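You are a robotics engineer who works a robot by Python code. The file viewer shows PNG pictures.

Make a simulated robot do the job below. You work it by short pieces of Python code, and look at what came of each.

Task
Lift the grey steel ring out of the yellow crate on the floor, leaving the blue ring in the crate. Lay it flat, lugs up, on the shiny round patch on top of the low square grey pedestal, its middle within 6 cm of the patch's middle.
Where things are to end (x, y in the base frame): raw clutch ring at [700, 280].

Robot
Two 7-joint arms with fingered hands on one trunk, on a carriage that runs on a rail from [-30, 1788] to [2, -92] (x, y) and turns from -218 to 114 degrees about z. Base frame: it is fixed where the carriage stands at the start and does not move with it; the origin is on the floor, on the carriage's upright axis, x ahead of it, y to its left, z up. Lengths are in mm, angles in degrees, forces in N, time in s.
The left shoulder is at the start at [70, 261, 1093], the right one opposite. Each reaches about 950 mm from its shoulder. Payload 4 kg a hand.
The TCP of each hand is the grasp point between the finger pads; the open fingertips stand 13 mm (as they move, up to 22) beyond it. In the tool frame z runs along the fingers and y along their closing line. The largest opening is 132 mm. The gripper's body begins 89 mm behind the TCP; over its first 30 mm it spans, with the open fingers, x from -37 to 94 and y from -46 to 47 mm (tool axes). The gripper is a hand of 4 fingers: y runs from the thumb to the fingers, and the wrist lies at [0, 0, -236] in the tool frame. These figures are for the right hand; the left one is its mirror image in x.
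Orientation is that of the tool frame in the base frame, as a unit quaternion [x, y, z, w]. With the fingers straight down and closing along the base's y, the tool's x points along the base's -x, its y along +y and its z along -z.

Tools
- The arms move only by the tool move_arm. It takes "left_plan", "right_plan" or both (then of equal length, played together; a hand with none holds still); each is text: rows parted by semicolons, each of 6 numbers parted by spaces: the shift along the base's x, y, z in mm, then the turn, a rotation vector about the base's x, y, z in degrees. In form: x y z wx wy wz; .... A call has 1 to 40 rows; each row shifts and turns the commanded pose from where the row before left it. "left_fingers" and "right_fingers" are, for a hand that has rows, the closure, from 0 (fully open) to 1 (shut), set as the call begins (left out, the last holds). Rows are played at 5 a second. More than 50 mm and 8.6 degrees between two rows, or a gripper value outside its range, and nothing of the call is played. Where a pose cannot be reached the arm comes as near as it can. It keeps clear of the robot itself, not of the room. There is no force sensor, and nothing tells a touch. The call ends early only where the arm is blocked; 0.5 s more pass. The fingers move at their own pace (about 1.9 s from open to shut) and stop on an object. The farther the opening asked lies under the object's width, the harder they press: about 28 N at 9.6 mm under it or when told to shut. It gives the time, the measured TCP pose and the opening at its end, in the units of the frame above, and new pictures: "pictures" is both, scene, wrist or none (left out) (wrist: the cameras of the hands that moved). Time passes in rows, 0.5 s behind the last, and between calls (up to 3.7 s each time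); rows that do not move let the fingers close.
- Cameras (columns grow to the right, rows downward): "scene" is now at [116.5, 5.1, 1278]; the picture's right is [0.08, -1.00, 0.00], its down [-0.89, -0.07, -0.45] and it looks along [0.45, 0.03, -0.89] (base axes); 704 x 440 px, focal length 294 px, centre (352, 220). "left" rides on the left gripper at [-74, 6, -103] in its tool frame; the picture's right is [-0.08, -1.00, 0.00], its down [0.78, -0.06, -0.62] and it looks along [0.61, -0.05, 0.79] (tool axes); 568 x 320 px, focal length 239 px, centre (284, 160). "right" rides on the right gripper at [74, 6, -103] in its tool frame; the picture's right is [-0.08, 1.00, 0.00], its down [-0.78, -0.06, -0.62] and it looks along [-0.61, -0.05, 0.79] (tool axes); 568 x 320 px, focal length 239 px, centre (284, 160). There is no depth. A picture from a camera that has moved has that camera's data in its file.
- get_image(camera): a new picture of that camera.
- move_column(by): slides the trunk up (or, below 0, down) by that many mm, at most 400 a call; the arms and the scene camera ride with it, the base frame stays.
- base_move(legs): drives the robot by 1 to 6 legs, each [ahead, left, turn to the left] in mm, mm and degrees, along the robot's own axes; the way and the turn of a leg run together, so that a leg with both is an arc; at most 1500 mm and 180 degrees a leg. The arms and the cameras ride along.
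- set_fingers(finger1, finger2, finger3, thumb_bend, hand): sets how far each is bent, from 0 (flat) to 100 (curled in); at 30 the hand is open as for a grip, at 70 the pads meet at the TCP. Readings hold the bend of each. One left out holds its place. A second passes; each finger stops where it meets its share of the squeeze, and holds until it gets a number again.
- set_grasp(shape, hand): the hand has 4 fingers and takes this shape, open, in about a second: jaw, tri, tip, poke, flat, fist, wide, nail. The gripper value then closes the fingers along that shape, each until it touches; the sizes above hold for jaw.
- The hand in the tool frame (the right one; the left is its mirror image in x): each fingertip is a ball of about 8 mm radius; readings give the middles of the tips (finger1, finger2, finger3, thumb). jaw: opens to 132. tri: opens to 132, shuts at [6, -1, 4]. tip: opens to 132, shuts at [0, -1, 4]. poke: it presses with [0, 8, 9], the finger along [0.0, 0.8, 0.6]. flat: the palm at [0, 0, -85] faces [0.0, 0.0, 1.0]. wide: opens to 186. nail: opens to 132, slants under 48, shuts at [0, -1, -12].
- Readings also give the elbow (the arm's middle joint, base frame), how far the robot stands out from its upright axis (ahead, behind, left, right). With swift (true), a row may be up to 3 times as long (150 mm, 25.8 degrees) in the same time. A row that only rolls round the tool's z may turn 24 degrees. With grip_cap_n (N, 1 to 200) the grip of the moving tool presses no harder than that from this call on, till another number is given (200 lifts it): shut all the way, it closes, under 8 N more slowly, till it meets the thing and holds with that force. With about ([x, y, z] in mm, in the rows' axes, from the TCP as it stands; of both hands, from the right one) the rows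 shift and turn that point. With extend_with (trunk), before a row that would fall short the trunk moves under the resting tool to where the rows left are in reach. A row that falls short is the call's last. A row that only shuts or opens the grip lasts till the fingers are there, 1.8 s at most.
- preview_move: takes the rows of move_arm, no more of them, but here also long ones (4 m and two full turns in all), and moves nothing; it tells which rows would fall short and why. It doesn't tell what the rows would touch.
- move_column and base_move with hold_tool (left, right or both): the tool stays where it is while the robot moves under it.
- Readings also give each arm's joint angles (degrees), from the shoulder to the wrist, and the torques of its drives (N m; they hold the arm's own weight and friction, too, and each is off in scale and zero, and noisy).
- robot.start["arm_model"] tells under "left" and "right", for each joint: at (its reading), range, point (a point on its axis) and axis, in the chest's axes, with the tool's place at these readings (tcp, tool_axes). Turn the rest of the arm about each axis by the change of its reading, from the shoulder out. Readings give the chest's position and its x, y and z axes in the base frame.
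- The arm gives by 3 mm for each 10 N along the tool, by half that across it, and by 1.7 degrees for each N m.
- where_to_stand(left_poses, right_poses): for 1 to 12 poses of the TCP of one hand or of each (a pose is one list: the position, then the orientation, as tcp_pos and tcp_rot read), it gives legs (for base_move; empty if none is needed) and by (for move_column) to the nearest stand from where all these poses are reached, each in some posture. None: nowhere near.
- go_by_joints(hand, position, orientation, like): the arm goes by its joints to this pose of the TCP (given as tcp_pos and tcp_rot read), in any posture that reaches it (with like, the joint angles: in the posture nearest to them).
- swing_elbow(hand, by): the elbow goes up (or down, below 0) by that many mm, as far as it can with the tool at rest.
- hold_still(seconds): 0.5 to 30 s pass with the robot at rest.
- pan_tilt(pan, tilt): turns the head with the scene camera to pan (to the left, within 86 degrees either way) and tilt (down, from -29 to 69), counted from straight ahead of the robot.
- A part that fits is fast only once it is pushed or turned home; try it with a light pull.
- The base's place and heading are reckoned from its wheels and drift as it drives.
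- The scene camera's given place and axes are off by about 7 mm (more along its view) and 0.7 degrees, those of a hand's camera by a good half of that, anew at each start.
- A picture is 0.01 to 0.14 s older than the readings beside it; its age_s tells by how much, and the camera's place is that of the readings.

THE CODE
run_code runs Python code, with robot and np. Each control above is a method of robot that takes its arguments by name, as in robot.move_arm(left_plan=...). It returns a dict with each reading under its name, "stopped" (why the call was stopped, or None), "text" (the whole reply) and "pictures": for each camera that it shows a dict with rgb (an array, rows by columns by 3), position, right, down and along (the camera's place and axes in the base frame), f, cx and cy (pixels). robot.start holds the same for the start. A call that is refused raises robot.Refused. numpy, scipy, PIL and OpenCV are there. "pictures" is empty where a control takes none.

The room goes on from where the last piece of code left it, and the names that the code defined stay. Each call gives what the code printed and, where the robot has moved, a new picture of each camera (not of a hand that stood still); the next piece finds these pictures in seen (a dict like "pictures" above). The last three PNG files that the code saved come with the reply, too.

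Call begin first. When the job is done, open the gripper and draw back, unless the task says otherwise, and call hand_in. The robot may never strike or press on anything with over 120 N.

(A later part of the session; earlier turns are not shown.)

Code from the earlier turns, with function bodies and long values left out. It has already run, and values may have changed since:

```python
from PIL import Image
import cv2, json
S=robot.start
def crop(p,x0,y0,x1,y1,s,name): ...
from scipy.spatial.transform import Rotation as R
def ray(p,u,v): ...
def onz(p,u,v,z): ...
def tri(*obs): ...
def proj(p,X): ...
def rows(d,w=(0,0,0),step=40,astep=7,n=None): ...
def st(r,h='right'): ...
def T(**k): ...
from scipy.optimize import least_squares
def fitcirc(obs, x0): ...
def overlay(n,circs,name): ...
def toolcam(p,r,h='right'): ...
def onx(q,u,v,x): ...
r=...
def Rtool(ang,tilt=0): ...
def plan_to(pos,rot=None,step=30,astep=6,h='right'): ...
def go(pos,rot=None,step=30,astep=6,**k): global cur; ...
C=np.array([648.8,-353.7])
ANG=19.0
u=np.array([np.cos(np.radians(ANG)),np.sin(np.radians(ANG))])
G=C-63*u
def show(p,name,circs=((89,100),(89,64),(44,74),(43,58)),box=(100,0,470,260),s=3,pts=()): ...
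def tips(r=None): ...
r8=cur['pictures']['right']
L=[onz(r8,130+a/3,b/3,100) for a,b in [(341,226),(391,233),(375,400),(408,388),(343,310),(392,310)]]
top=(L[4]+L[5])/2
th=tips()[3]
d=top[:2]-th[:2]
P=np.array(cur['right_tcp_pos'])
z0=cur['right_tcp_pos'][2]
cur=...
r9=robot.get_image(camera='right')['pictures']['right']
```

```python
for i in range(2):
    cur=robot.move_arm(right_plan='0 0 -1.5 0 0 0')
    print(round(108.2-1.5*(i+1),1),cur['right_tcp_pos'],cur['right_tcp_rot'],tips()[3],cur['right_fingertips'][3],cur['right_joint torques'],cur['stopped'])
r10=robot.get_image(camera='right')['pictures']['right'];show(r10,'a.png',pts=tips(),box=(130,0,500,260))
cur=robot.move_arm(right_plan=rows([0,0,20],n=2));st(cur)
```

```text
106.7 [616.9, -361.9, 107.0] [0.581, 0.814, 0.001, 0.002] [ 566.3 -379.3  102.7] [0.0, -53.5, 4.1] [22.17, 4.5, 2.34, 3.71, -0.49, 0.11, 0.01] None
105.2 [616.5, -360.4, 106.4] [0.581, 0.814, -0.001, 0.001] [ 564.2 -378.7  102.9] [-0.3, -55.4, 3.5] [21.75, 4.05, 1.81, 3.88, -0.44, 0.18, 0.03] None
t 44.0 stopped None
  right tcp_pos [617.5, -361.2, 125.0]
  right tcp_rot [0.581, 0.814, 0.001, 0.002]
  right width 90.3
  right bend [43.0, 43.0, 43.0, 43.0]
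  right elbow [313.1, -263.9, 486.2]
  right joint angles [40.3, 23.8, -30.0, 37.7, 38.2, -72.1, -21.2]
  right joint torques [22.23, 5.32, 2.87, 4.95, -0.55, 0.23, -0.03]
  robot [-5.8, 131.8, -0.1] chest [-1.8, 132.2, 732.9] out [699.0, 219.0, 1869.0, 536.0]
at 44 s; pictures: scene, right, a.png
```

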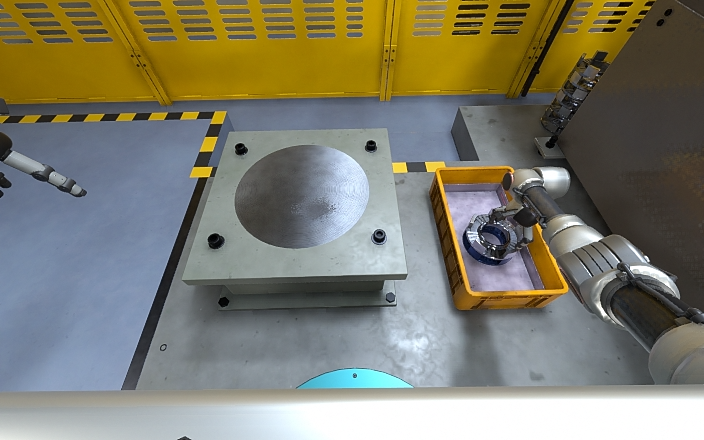

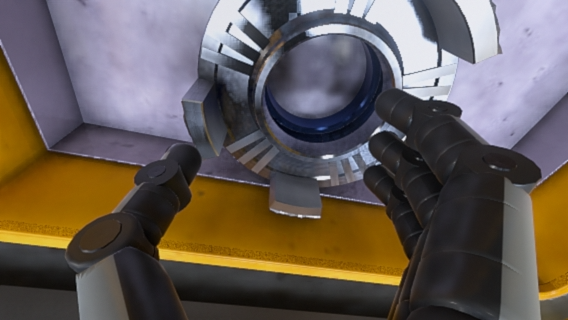

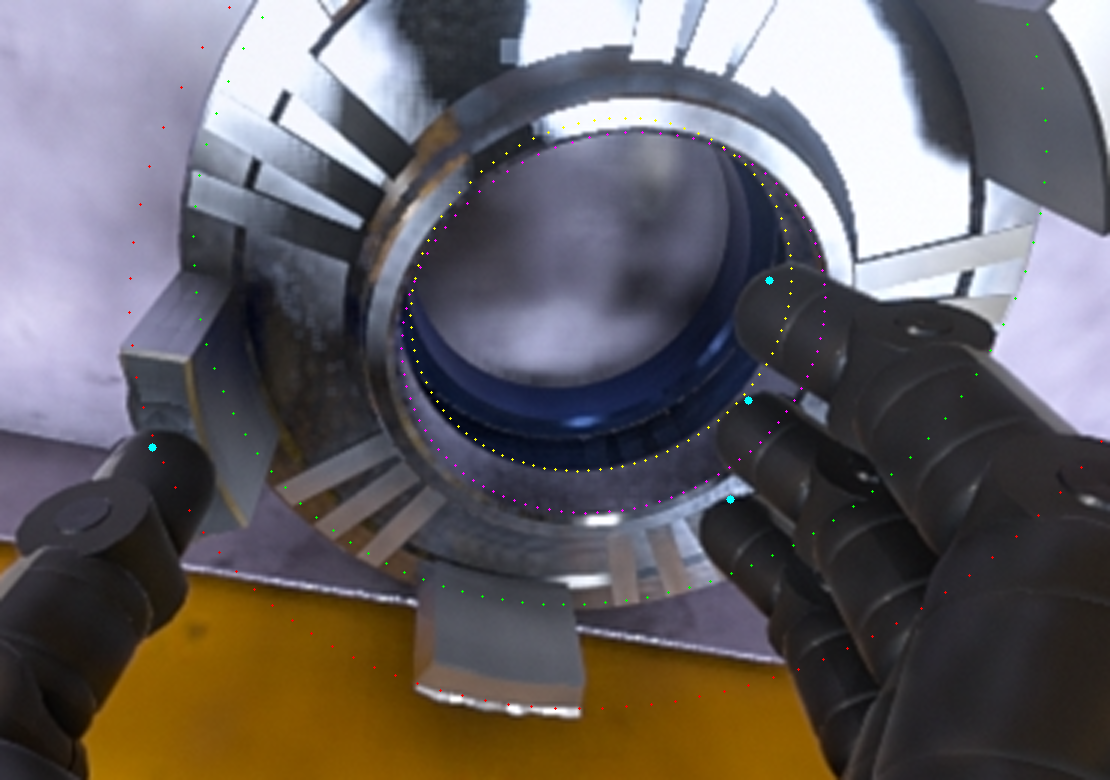

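```python
cur=robot.move_column(by=-70,hold_tool='right');st(cur)
C=np.array([648.5,-353.3]);G=C-63*u
go([*G,122],Rtool(ANG),step=15)
go([*G,85],Rtool(ANG),step=10,pictures='both')
show(cur['pictures']['right'],'a.png',pts=tips(),box=(130,0,500,260));print(tips())
```

```text
t 45.8 stopped None
  right tcp_pos [617.9, -360.7, 126.7]
  right tcp_rot [0.581, 0.814, 0.001, 0.003]
  right width 90.3
  right bend [43.0, 43.0, 43.0, 43.0]
  right elbow [285.6, -299.5, 405.5]
  right joint angles [35.4, 28.9, -24.9, 58.5, 37.0, -86.0, -15.3]
  right joint torques [21.38, 7.01, 4.36, 5.53, -0.6, 0.22, -0.06]
  robot [-5.8, 131.8, -0.1] chest [-1.6, 130.9, 662.7] out [699.0, 219.0, 1869.0, 536.0]
t 46.9 stopped None
  right tcp_pos [590.6, -375.4, 120.6]
  right tcp_rot [0.581, 0.814, -0.001, -0.001]
  right width 90.3
  right bend [43.0, 43.0, 43.0, 43.0]
  right elbow [256.4, -315.2, 398.7]
  right joint angles [30.4, 31.5, -22.6, 64.7, 37.6, -87.3, -14.7]
  right joint torques [18.85, 8.74, 5.49, 5.71, -0.65, 0.05, -0.06]
  robot [-5.8, 131.8, -0.1] chest [-1.5, 130.9, 662.7] out [672.0, 218.0, 1869.0, 548.0]
t 48.1 stopped None
  right tcp_pos [586.9, -373.2, 85.5]
  right tcp_rot [0.581, 0.814, -0.002, -0.002]
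  right width 90.3
  right bend [43.0, 43.0, 43.0, 43.0]
  right elbow [259.5, -301.3, 395.8]
  right joint angles [30.8, 29.6, -24.2, 58.0, 37.1, -81.8, -16.6]
  right joint torques [18.98, 7.4, 4.49, 5.69, -0.74, 0.2, 0.0]
  robot [-5.8, 131.8, -0.1] chest [-1.5, 130.9, 662.7] out [669.0, 218.0, 1869.0, 547.0]
[[ 629.3 -334.8   79.7]
 [ 637.3 -356.2   79.1]
 [ 645.4 -378.2   78.8]
 [ 534.6 -391.5   82.3]]
at 48 s; pictures: scene, right, left, a.png
```

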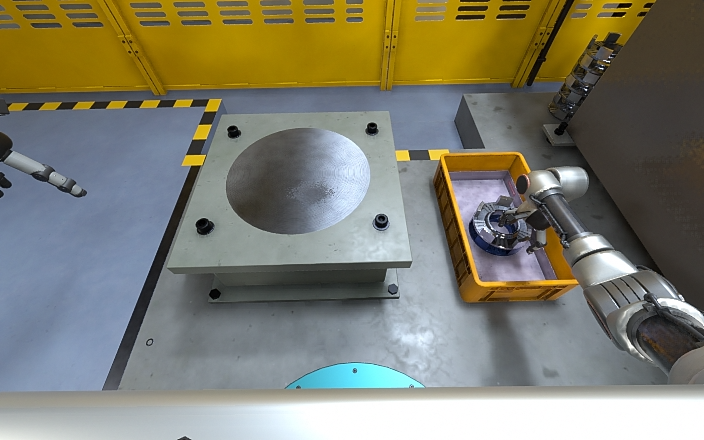

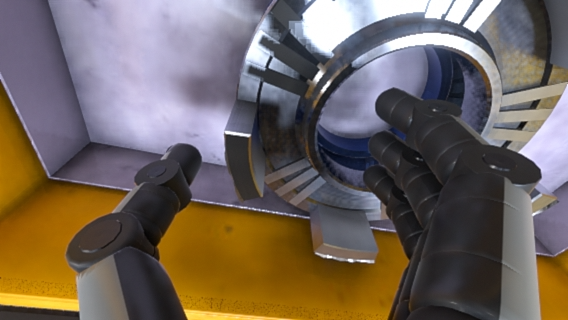

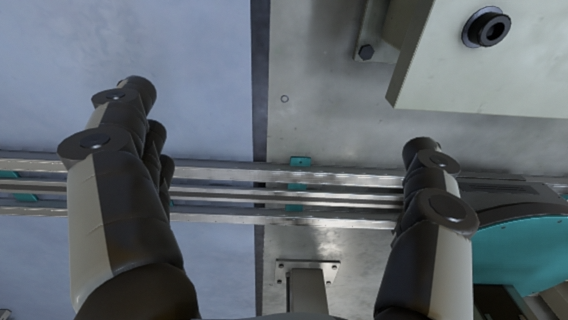

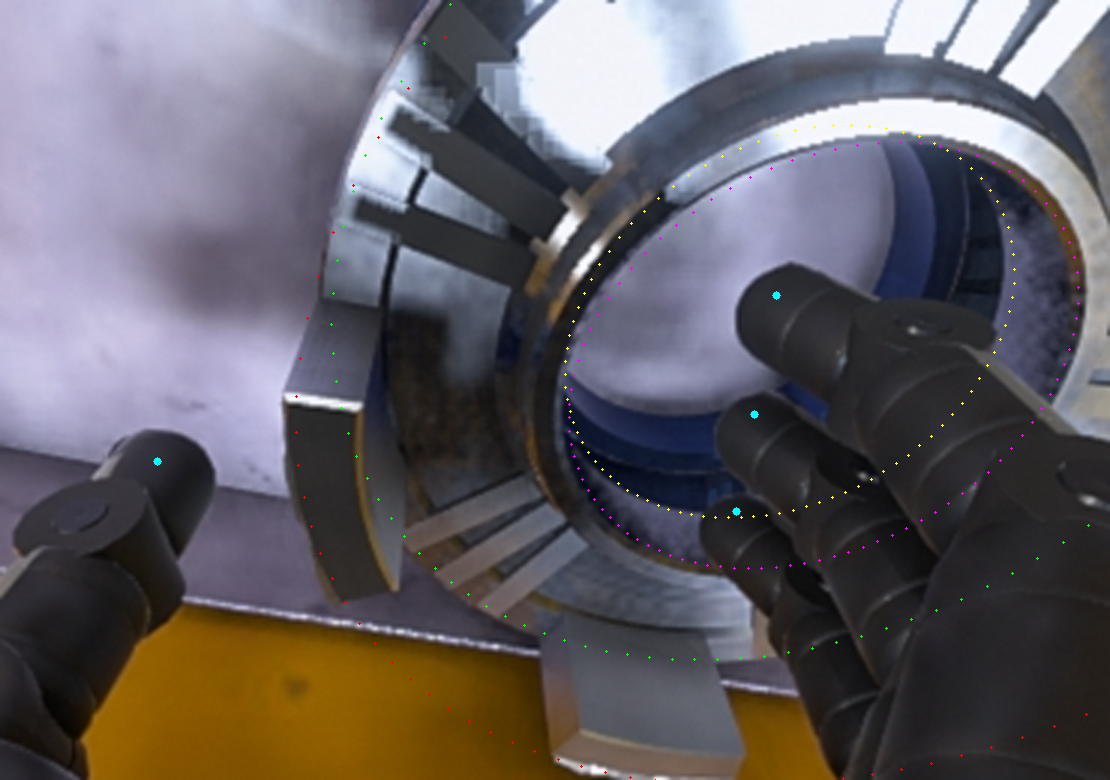

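```python
cur=robot.move_arm(right_plan=rows([0.5,0,-19],n=4));st(cur);print(tips())
tq0=np.array(cur['right_joint torques'])
ra=robot.get_image(camera='right')['pictures']['right'];Image.fromarray(ra['rgb']).resize((1136,640),Image.BICUBIC).save('a.png')
cur=robot.move_arm(right_plan=rows([0,0,0],n=8),right_fingers=1.0,pictures='both');st(cur);print(tips(),cur['right_fingertips'])
rb=cur['pictures']['right'];Image.fromarray(rb['rgb']).resize((1136,640),Image.BICUBIC).save('b.png')
```

```text
t 49.1 stopped None
  right tcp_pos [587.3, -372.6, 66.5]
  right tcp_rot [0.581, 0.814, -0.002, -0.002]
  right width 90.3
  right bend [43.0, 43.0, 43.0, 43.0]
  right elbow [266.2, -293.8, 393.1]
  right joint angles [31.8, 28.3, -25.2, 53.3, 37.0, -78.4, -17.9]
  right joint torques [19.23, 7.61, 4.42, 5.64, -0.75, 0.12, 0.06]
  robot [-5.8, 131.8, -0.1] chest [-1.5, 130.9, 662.7] out [669.0, 218.0, 1869.0, 547.0]
[[ 629.7 -334.2   60.7]
 [ 637.7 -355.6   60.1]
 [ 645.8 -377.6   59.8]
 [ 535.  -390.9   63.3]]
t 52.7 stopped None
  right tcp_pos [587.0, -373.1, 66.5]
  right tcp_rot [0.581, 0.814, -0.002, -0.002]
  right width 44.9
  right bend [57.0, 60.0, 55.0, 56.0]
  right elbow [270.1, -295.4, 394.8]
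  right joint angles [31.8, 28.4, -25.3, 53.2, 37.0, -78.5, -18.0]
  right joint torques [20.52, 6.67, 4.25, 5.83, -0.46, 0.3, 0.02]
  robot [-5.8, 131.8, -0.1] chest [-1.4, 130.9, 662.7] out [663.0, 218.0, 1869.0, 547.0]
[[ 607.1 -342.    61.6]
 [ 610.  -365.5   61.2]
 [ 626.  -383.9   61.1]
 [ 555.9 -384.3   63.9]] [[22.9, 29.2, 4.8], [-0.3, 24.2, 5.2], [-22.9, 33.4, 5.2], [-0.5, -33.0, 2.8]]
at 53 s; pictures: scene, right, a.png, b.png
```

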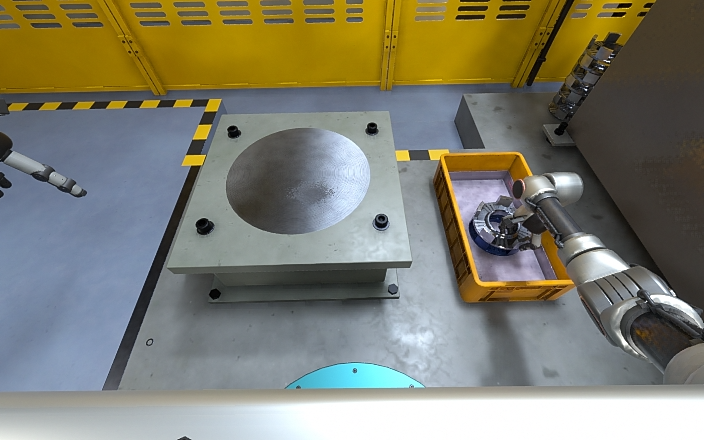

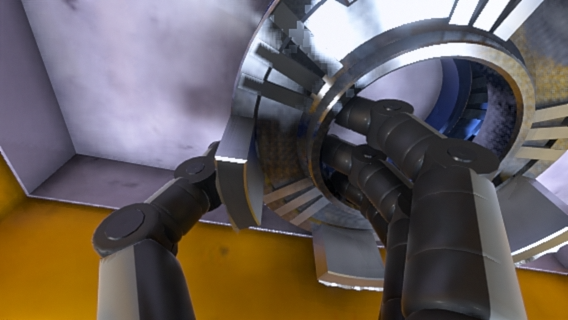

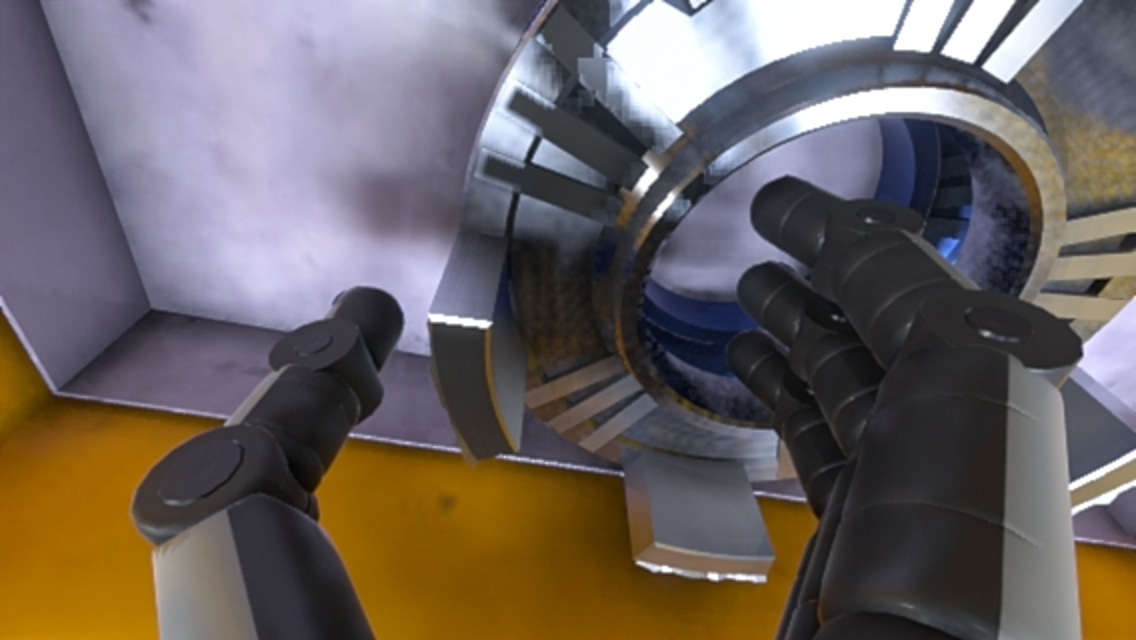

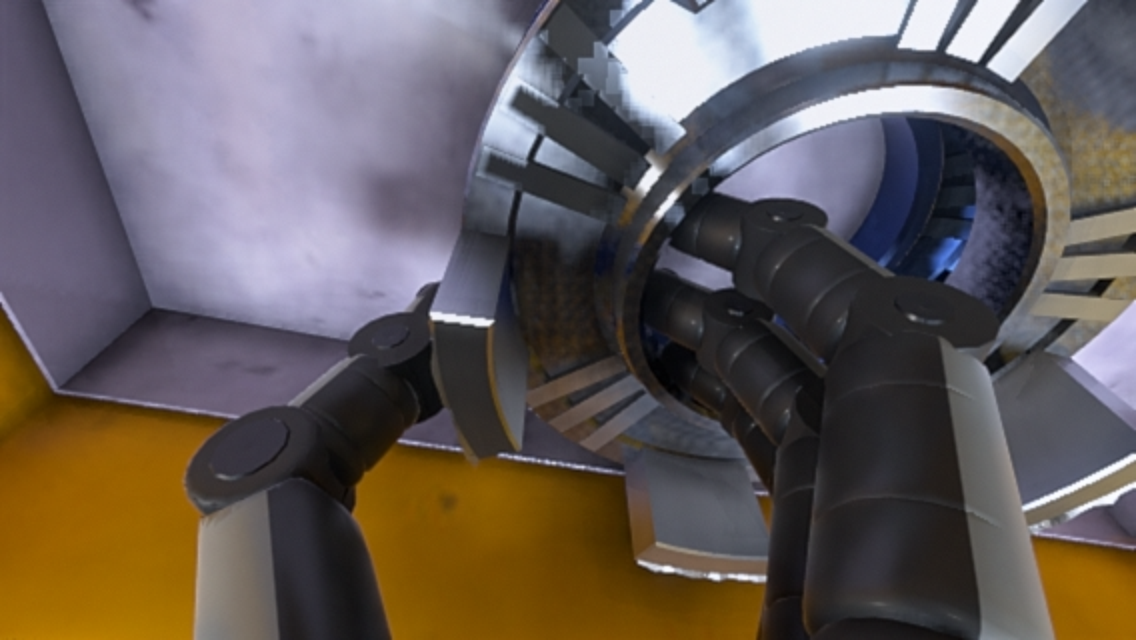

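```python
ims=[rb['rgb']]
for i in range(3):
    cur=robot.move_arm(right_plan=rows([0,0,4],n=2),pictures='both');st(cur);print(cur['right_fingertips'])
    ims.append(cur['pictures']['right']['rgb'])
Image.fromarray(np.vstack([np.hstack(ims[:2]),np.hstack(ims[2:])])).resize((1704,960),Image.BICUBIC).save('a.png')
crop(cur['pictures']['scene'],440,160,580,300,6,'b.png')
```

```text
t 53.5 stopped None
  right tcp_pos [585.9, -371.6, 67.1]
  right tcp_rot [0.582, 0.813, -0.001, -0.002]
  right width 45.0
  right bend [56.0, 60.0, 55.0, 56.0]
  right elbow [265.4, -293.9, 393.5]
  right joint angles [31.6, 28.5, -25.1, 53.9, 37.0, -78.9, -17.7]
  right joint torques [23.38, 8.98, 5.09, 7.23, -1.13, -0.19, 0.01]
  robot [-5.8, 131.8, -0.1] chest [-2.0, 130.8, 662.6] out [663.0, 219.0, 1869.0, 547.0]
[[22.9, 30.8, 4.8], [-0.3, 24.2, 5.2], [-22.9, 33.4, 5.2], [-0.5, -33.0, 2.8]]
t 54.3 stopped None
  right tcp_pos [586.9, -373.1, 69.4]
  right tcp_rot [0.581, 0.814, -0.003, -0.004]
  right width 44.9
  right bend [56.0, 60.0, 55.0, 56.0]
  right elbow [264.3, -293.7, 394.3]
  right joint angles [31.7, 28.6, -25.1, 54.3, 36.9, -79.5, -17.5]
  right joint torques [27.05, 10.6, 5.83, 7.99, -1.5, 0.18, -0.04]
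  robot [-5.8, 131.8, -0.1] chest [-1.8, 130.7, 662.7] out [663.0, 218.0, 1868.0, 547.0]
[[22.9, 30.8, 4.8], [-0.3, 24.2, 5.2], [-22.9, 33.4, 5.2], [-0.5, -33.0, 2.8]]
t 54.9 stopped None
  right tcp_pos [586.5, -371.1, 74.1]
  right tcp_rot [0.582, 0.813, -0.006, -0.005]
  right width 44.8
  right bend [56.0, 60.0, 55.0, 56.0]
  right elbow [265.5, -299.2, 394.4]
  right joint angles [31.4, 28.8, -24.9, 55.4, 36.8, -80.4, -17.1]
  right joint torques [27.03, 9.81, 5.95, 8.08, -1.59, -0.02, -0.05]
  robot [-5.8, 131.8, -0.1] chest [-1.8, 130.6, 662.8] out [663.0, 219.0, 1869.0, 546.0]
[[23.2, 31.1, 6.1], [-0.8, 25.4, 5.2], [-22.9, 33.4, 5.2], [-0.4, -32.8, 2.9]]
at 55 s; pictures: scene, right, a.png, b.png
```

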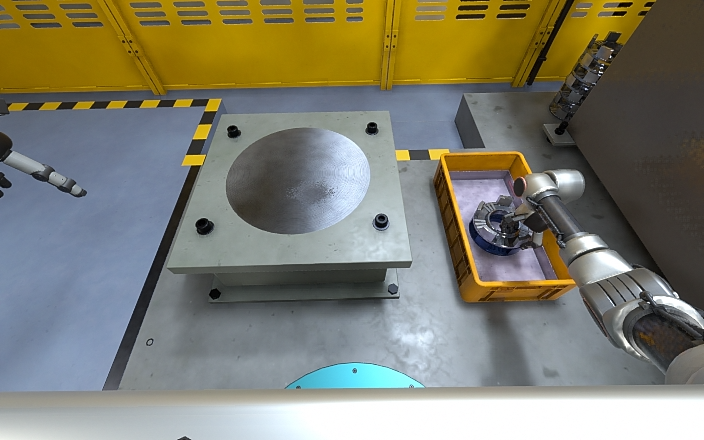

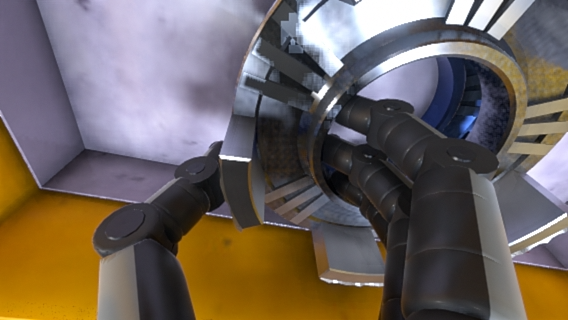

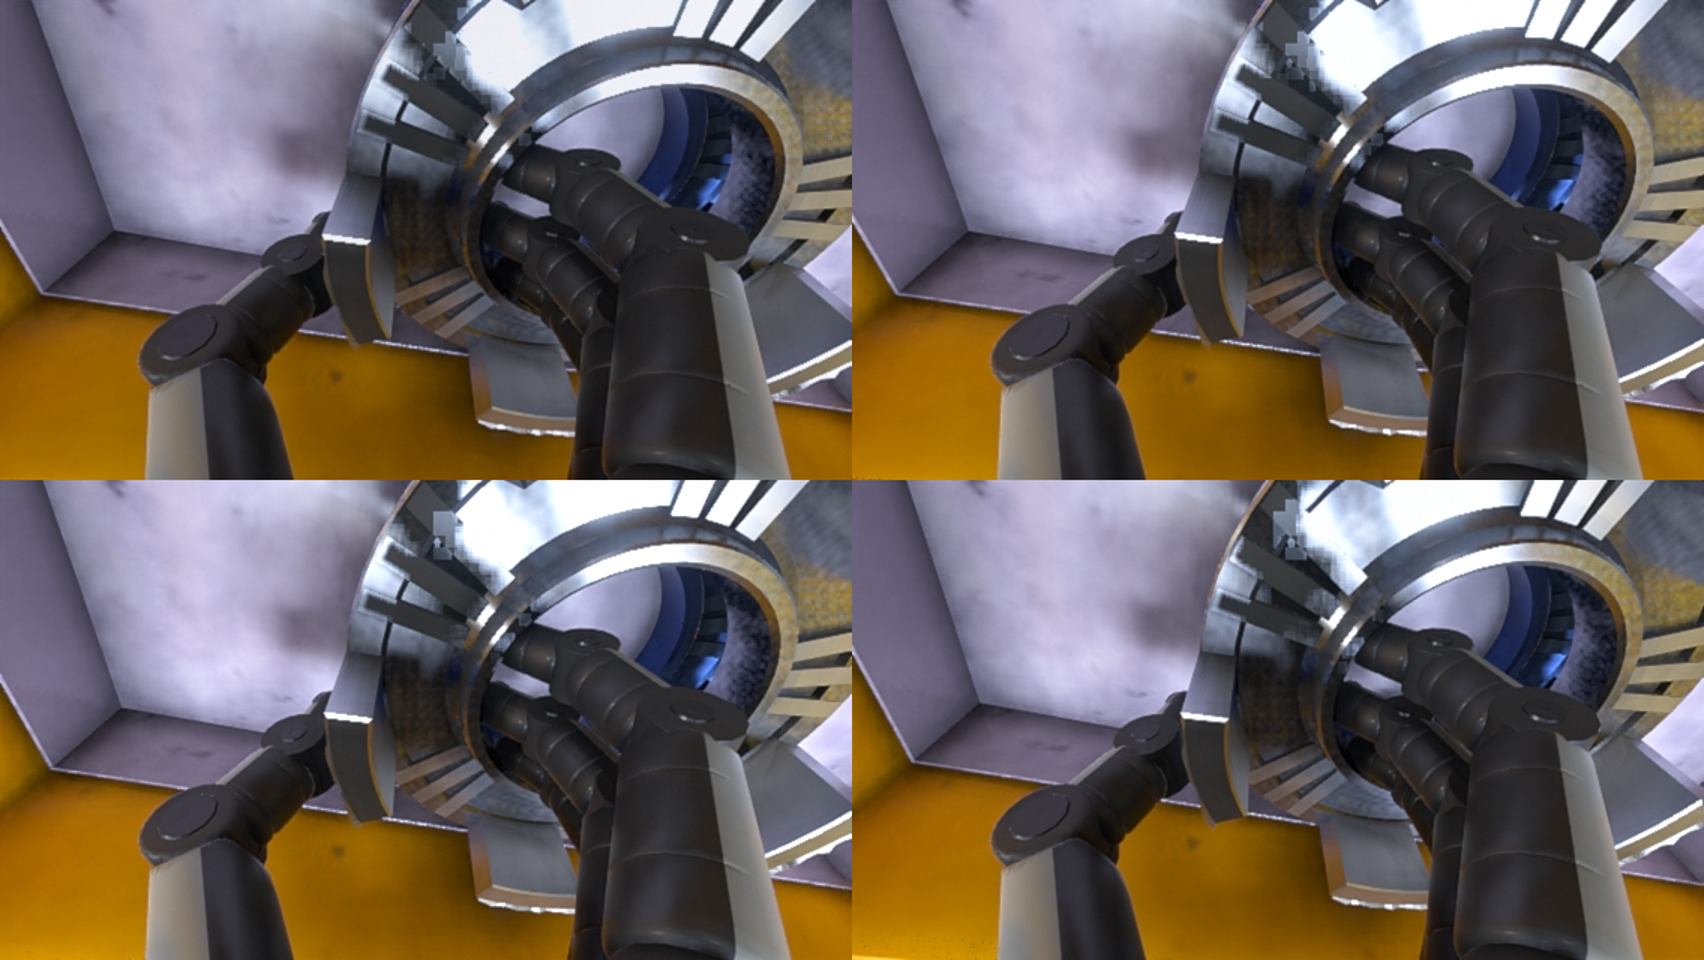

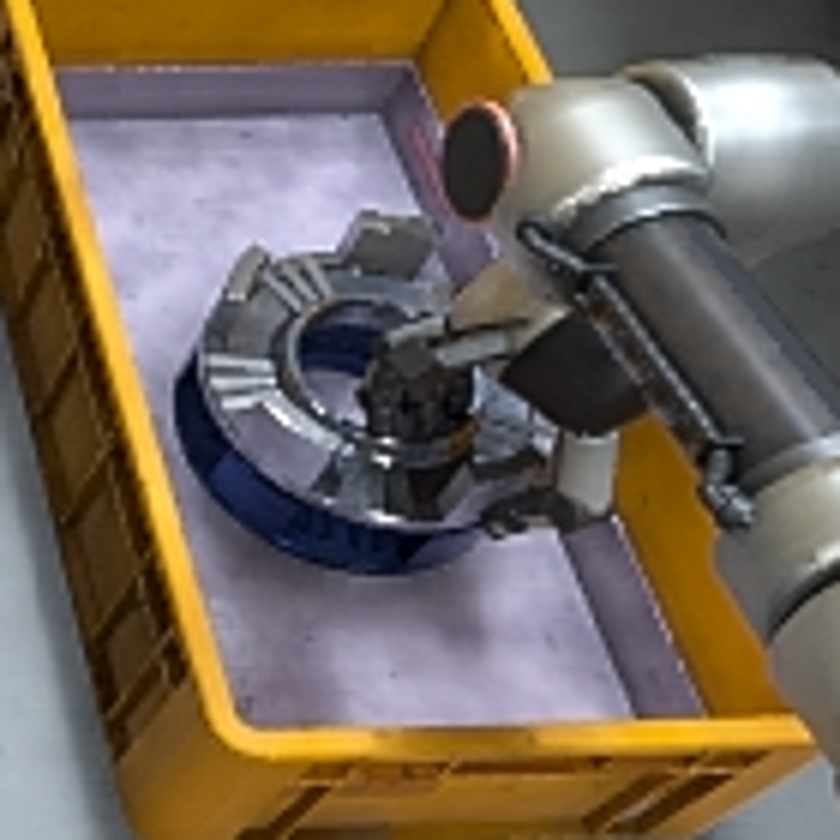

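```python
ims=[cur['pictures']['right']['rgb']]
cur=robot.move_arm(right_plan=rows([0,0,12],n=4),pictures='both');st(cur);print(cur['right_fingertips'])
ims.append(cur['pictures']['right']['rgb'])
for i in range(2):
    cur=robot.hold_still(seconds=3);print(cur['right_width'],cur['right_fingertips'],cur['right_joint torques'])
    ims.append(robot.get_image(camera='right')['pictures']['right']['rgb'])
Image.fromarray(np.vstack([np.hstack(ims[:2]),np.hstack(ims[2:])])).resize((1704,960),Image.BICUBIC).save('a.png')
crop(robot.get_image(camera='scene')['pictures']['scene'],440,160,580,300,6,'b.png')
```

```text
t 56.8 stopped None
  right tcp_pos [588.1, -371.9, 89.5]
  right tcp_rot [0.581, 0.814, 0.0, -0.003]
  right width 44.3
  right bend [56.0, 59.0, 54.0, 56.0]
  right elbow [260.1, -303.8, 394.4]
  right joint angles [30.4, 30.0, -23.6, 59.7, 37.1, -82.8, -16.3]
  right joint torques [28.87, 10.89, 7.2, 9.88, -1.53, 0.67, 0.01]
  robot [-5.8, 131.8, -0.1] chest [-1.6, 130.5, 662.7] out [664.0, 218.0, 1869.0, 547.0]
[[23.2, 32.0, 6.0], [-0.5, 25.0, 6.3], [-22.4, 33.9, 5.9], [-0.4, -32.8, 2.9]]
44.3 [[23.0, 31.3, 6.4], [-0.5, 25.0, 6.3], [-22.4, 33.9, 5.9], [-0.4, -32.8, 2.9]] [28.44, 10.86, 7.05, 9.83, -1.5, 0.69, 0.0]
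43.9 [[23.0, 31.3, 6.4], [-0.5, 25.0, 6.3], [-22.4, 33.9, 5.9], [-0.4, -32.8, 2.9]] [28.13, 10.36, 7.0, 9.79, -1.56, 0.46, -0.02]
at 63 s; pictures: scene, right, a.png, b.png
```

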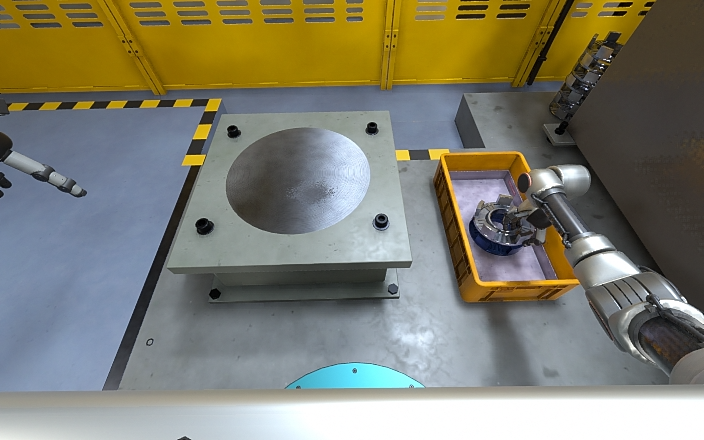

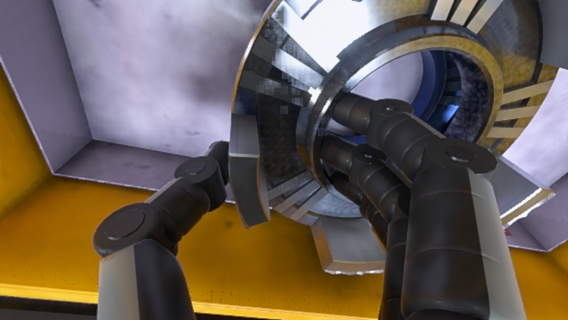

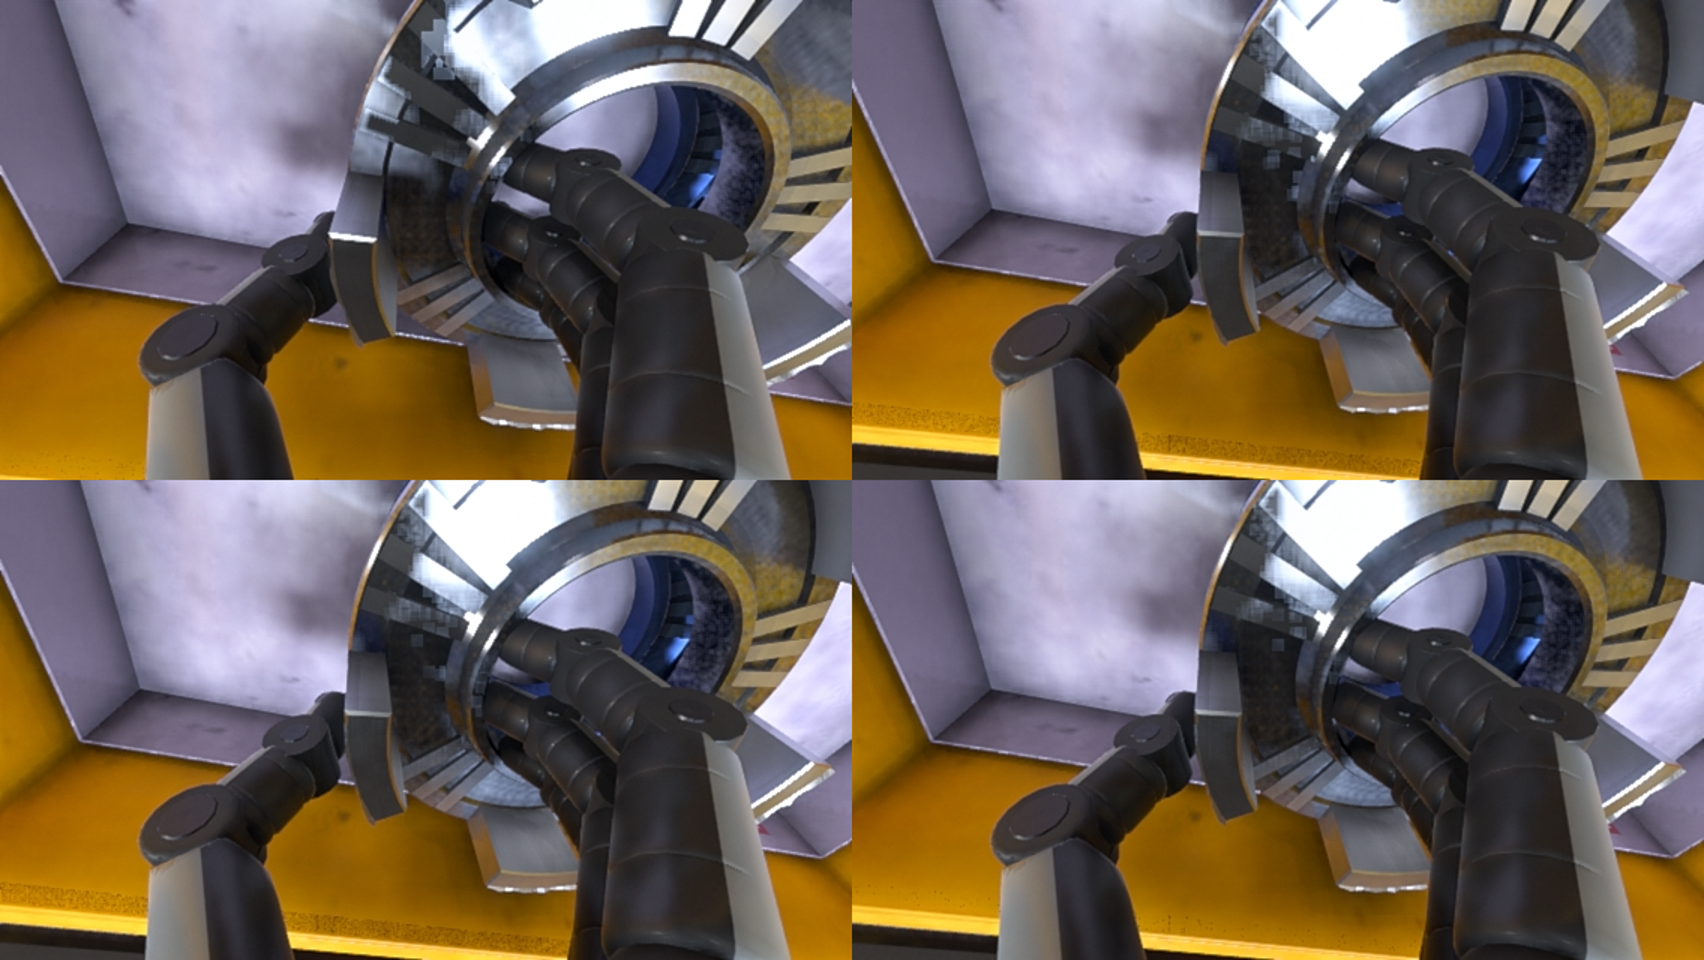

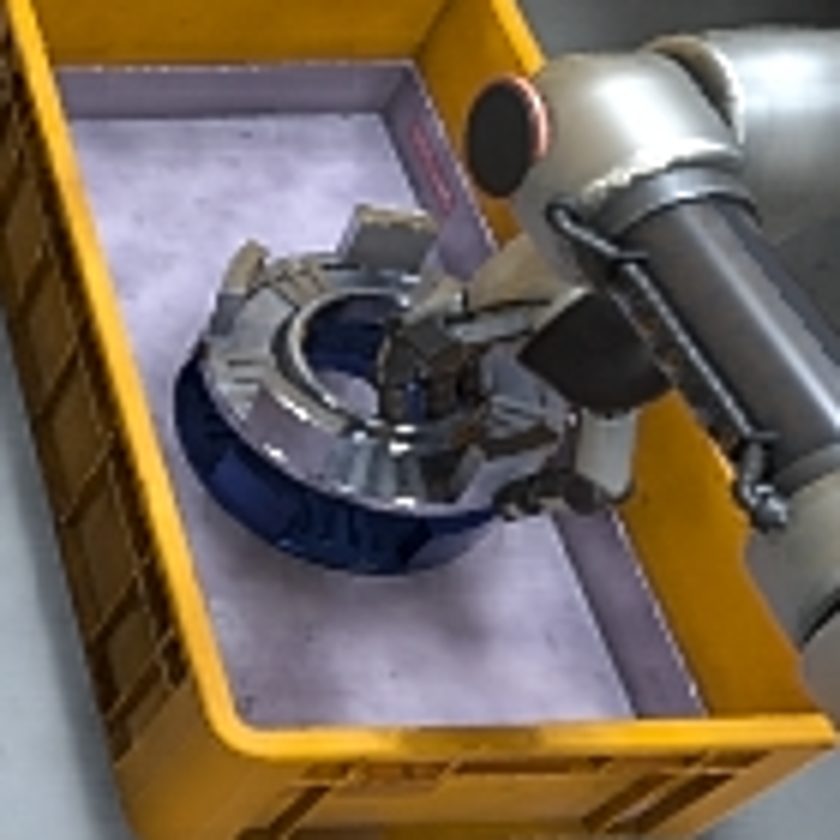

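```python
rc1=seen['right']
Image.fromarray(rc1['rgb'][0:320,180:568]).resize((388*3,960),Image.BICUBIC).save('a.png')
Image.fromarray(rb['rgb'][0:320,180:568]).resize((388*3,960),Image.BICUBIC).save('b.png')
```

```text
at 63 s; pictures: a.png, b.png
```

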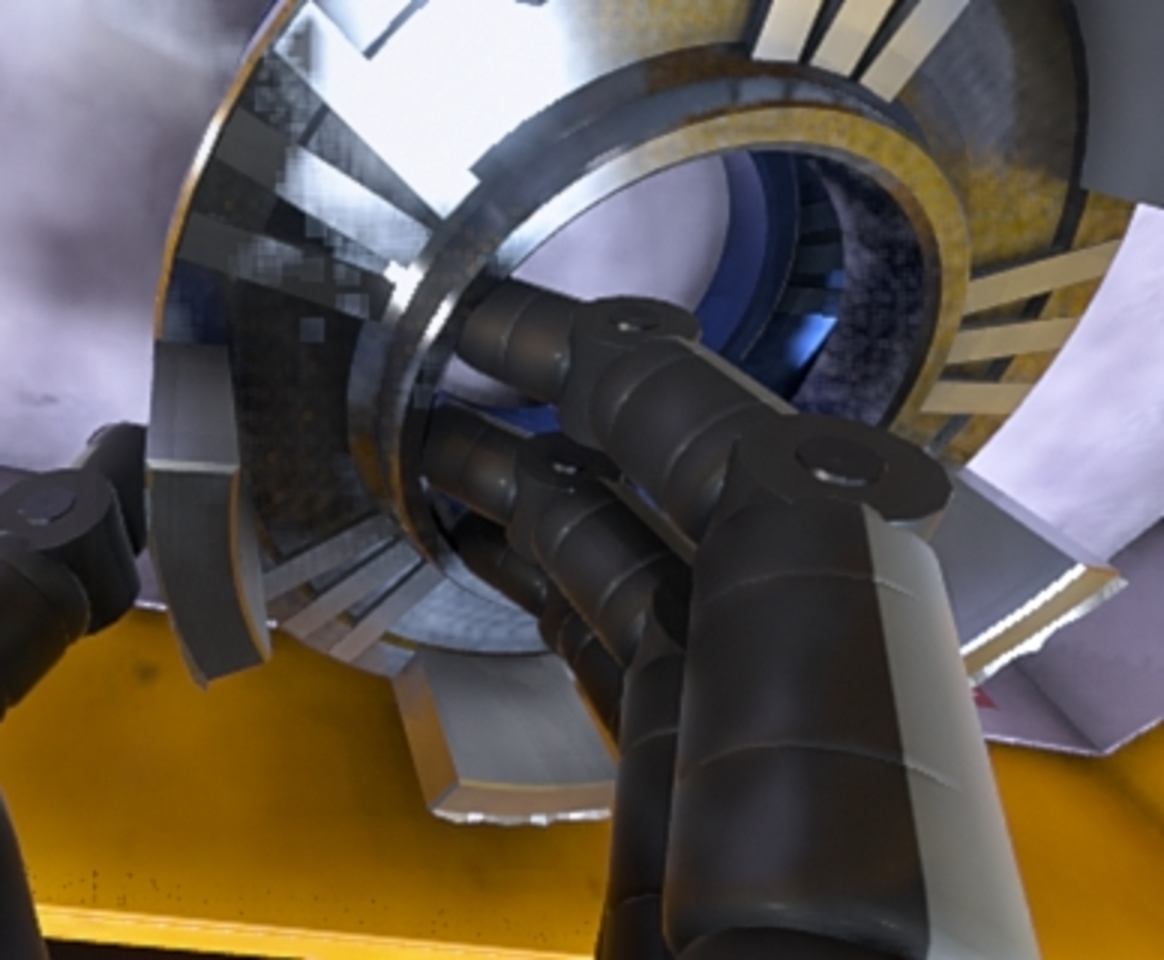

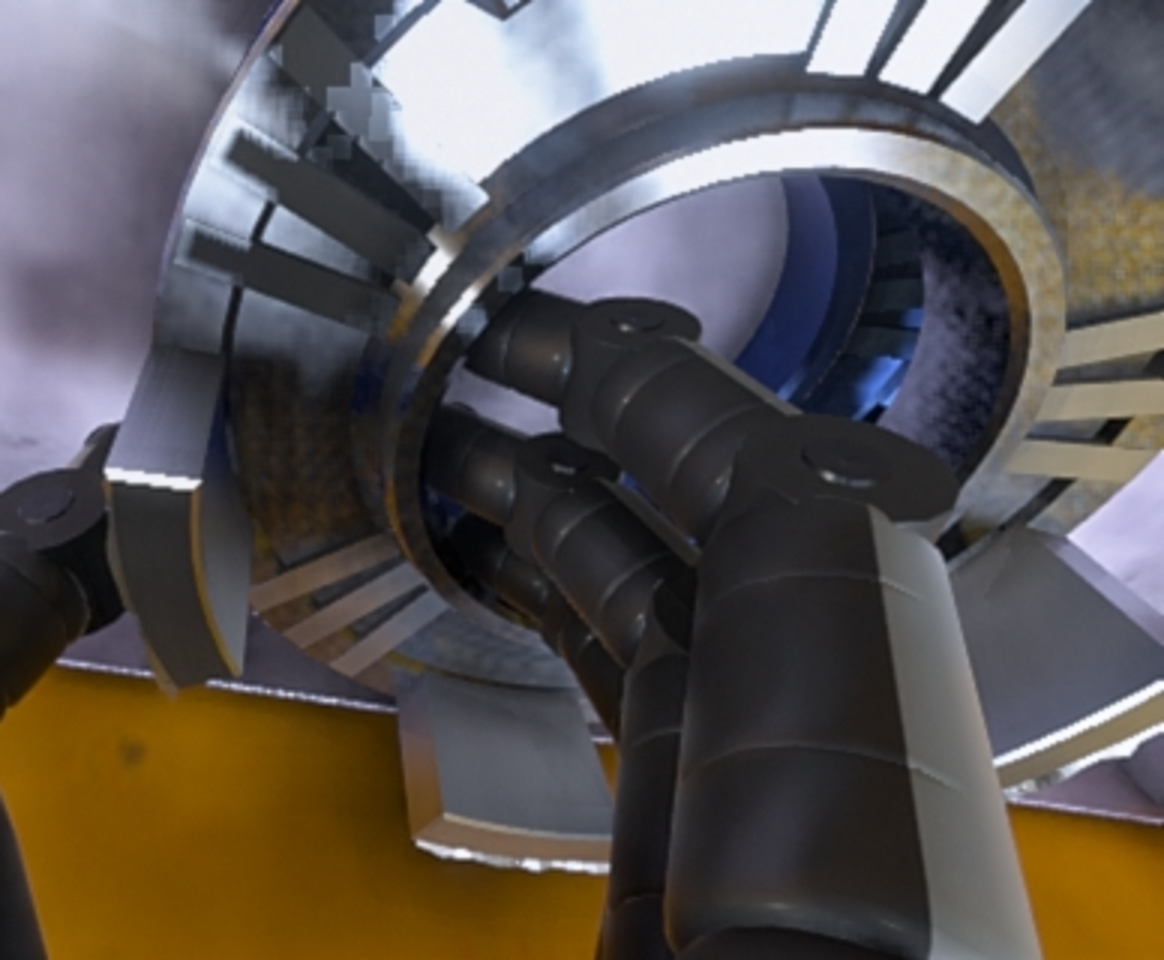

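```python
# (level px, now px, z level)
M=[((104,470),(148,460),99.5),((200,482),(238,464),99.5),((238,675),(268,660),99.5),((175,695),(205,686),99.5),((417,845),(432,812),99.5),((442,815),(458,782),99.5),
((808,68),(753,57),66),((978,122),(890,100),66),((1005,472),(922,410),66),((152,348),(157,342),64),((1062,535),(962,465),64)]
Xs=np.array([onz(rb,180+a[0]/3,a[1]/3,z) for a,b,z in M]);C3=np.array([*C,58.])
def fitpose(p,Xs,uv):
    def res(a):
        Y=R.from_rotvec(a[3:],degrees=True).apply(Xs-C3)+C3+a[:3]
        return (proj(p,Y)-uv).ravel()
    f=least_squares(res,np.r_[p['position']-rb['position'],0,0,0]);return f.x,np.abs(f.fun).max()
a,e=fitpose(rc1,Xs,np.array([[180+b[0]/3,b[1]/3] for _,b,_ in M]));print(a,e)
for ang in (-31,-17,-3,19,40,55,199):
    v=89*np.array([np.cos(np.radians(ang)),np.sin(np.radians(ang)),0]);print(ang,(R.from_rotvec(a[3:],degrees=True).apply(v)+a[:3]-v))
```

```text
[ 0.7  1.  11.6 -2.4  7.1 -0.2] 1.0797207677565837
-31 [0.  0.5 4. ]
-17 [-0.   0.5  2.1]
-3 [-0.   0.4  0.7]
19 [ 0.   0.4 -0.1]
40 [0.2 0.5 0.7]
55 [0.3 0.6 2.1]
199 [ 1.3  1.5 23.2]
at 63 s; pictures: none, as the robot has not moved
```

```python
AM=S['arm_model']['right']
def fk(qs):
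    pts=[np.array(p,float) for p in AM['point']];ax=[np.array(a,float) for a in AM['axis']];tcp=np.array(AM['tcp'],float)
    for i in range(7):
        Rr=R.from_rotvec(ax[i]/np.linalg.norm(ax[i])*np.radians(qs[i]-AM['at'][i]))
        for j in range(i+1,7):
            pts[j]=Rr.apply(pts[j]-pts[i])+pts[i];ax[j]=Rr.apply(ax[j])
        tcp=Rr.apply(tcp-pts[i])+pts[i]
    return pts,ax,tcp
pts_,ax_,tcp_=fk(cur['right_joint angles']);print(tcp_+cur['chest position'])
np.set_printoptions(precision=3)
for s in (0,30,63):
    X=tcp_+np.r_[u*s,0]
    print(s,np.array([ax_[i]@np.cross((X-pts_[i])/1000,[0,0,1]) for i in range(7)]))
print(np.array([28.4,10.7,7.08,9.83,-1.53,0.61,0])-np.array([19.1,7.5,4.5,5.67,-0.74,0.15,0.02]))
np.set_printoptions(precision=1)
```

```text
[ 588.4 -374.2   91.4]
0 [ 0.52   0.21   0.153  0.253 -0.064  0.    -0.   ]
30 [ 0.548  0.202  0.171  0.276 -0.056  0.029 -0.   ]
63 [ 0.58   0.192  0.192  0.302 -0.047  0.06  -0.   ]
[ 9.3   3.2   2.58  4.16 -0.79  0.46 -0.02]
at 63 s; pictures: none, as the robot has not moved
```

```python
piv=np.r_[C+83*u,55]-np.array(cur['right_tcp_pos'])
cur=robot.move_arm(right_plan=rows([0,0,-1],[2.4,-7.1,0],n=10),about=list(map(float,piv)));st(cur)
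for i in range(4):
    if cur['right_joint torques'][0]<20.0: break
    cur=robot.move_arm(right_plan='0 0 -1.5 0 0 0');print(cur['right_tcp_pos'],cur['right_joint torques'])
g=robot.get_image(camera='right')['pictures']['right'];show(g,'a.png',box=(180,0,568,320))
crop(robot.get_image(camera='scene')['pictures']['scene'],440,160,580,300,6,'b.png');print(tips())
```

```text
t 65.1 stopped None
  right tcp_pos [584.9, -373.4, 71.2]
  right tcp_rot [0.579, 0.813, 0.053, 0.039]
  right width 43.9
  right bend [57.0, 60.0, 55.0, 56.0]
  right elbow [228.8, -310.7, 381.6]
  right joint angles [24.4, 31.1, -20.1, 64.0, 38.1, -74.8, -17.3]
  right joint torques [24.88, 10.95, 7.24, 10.36, -1.05, 1.01, -0.01]
  robot [-5.8, 131.8, -0.1] chest [-1.7, 130.6, 662.8] out [655.0, 218.0, 1869.0, 554.0]
[584.9, -373.4, 71.0] [23.52, 9.66, 6.35, 8.25, -0.91, 1.04, -0.03]
[584.9, -373.5, 70.8] [21.37, 8.89, 5.48, 7.17, -0.79, 1.03, -0.08]
[585.5, -372.6, 69.6] [19.74, 8.39, 5.23, 6.4, -0.69, 0.95, 0.01]
[[ 607.4 -340.2   67.5]
 [ 609.3 -364.7   67.9]
 [ 624.3 -383.8   67.8]
 [ 555.1 -382.9   62.3]]
at 66 s; pictures: scene, right, a.png, b.png
```

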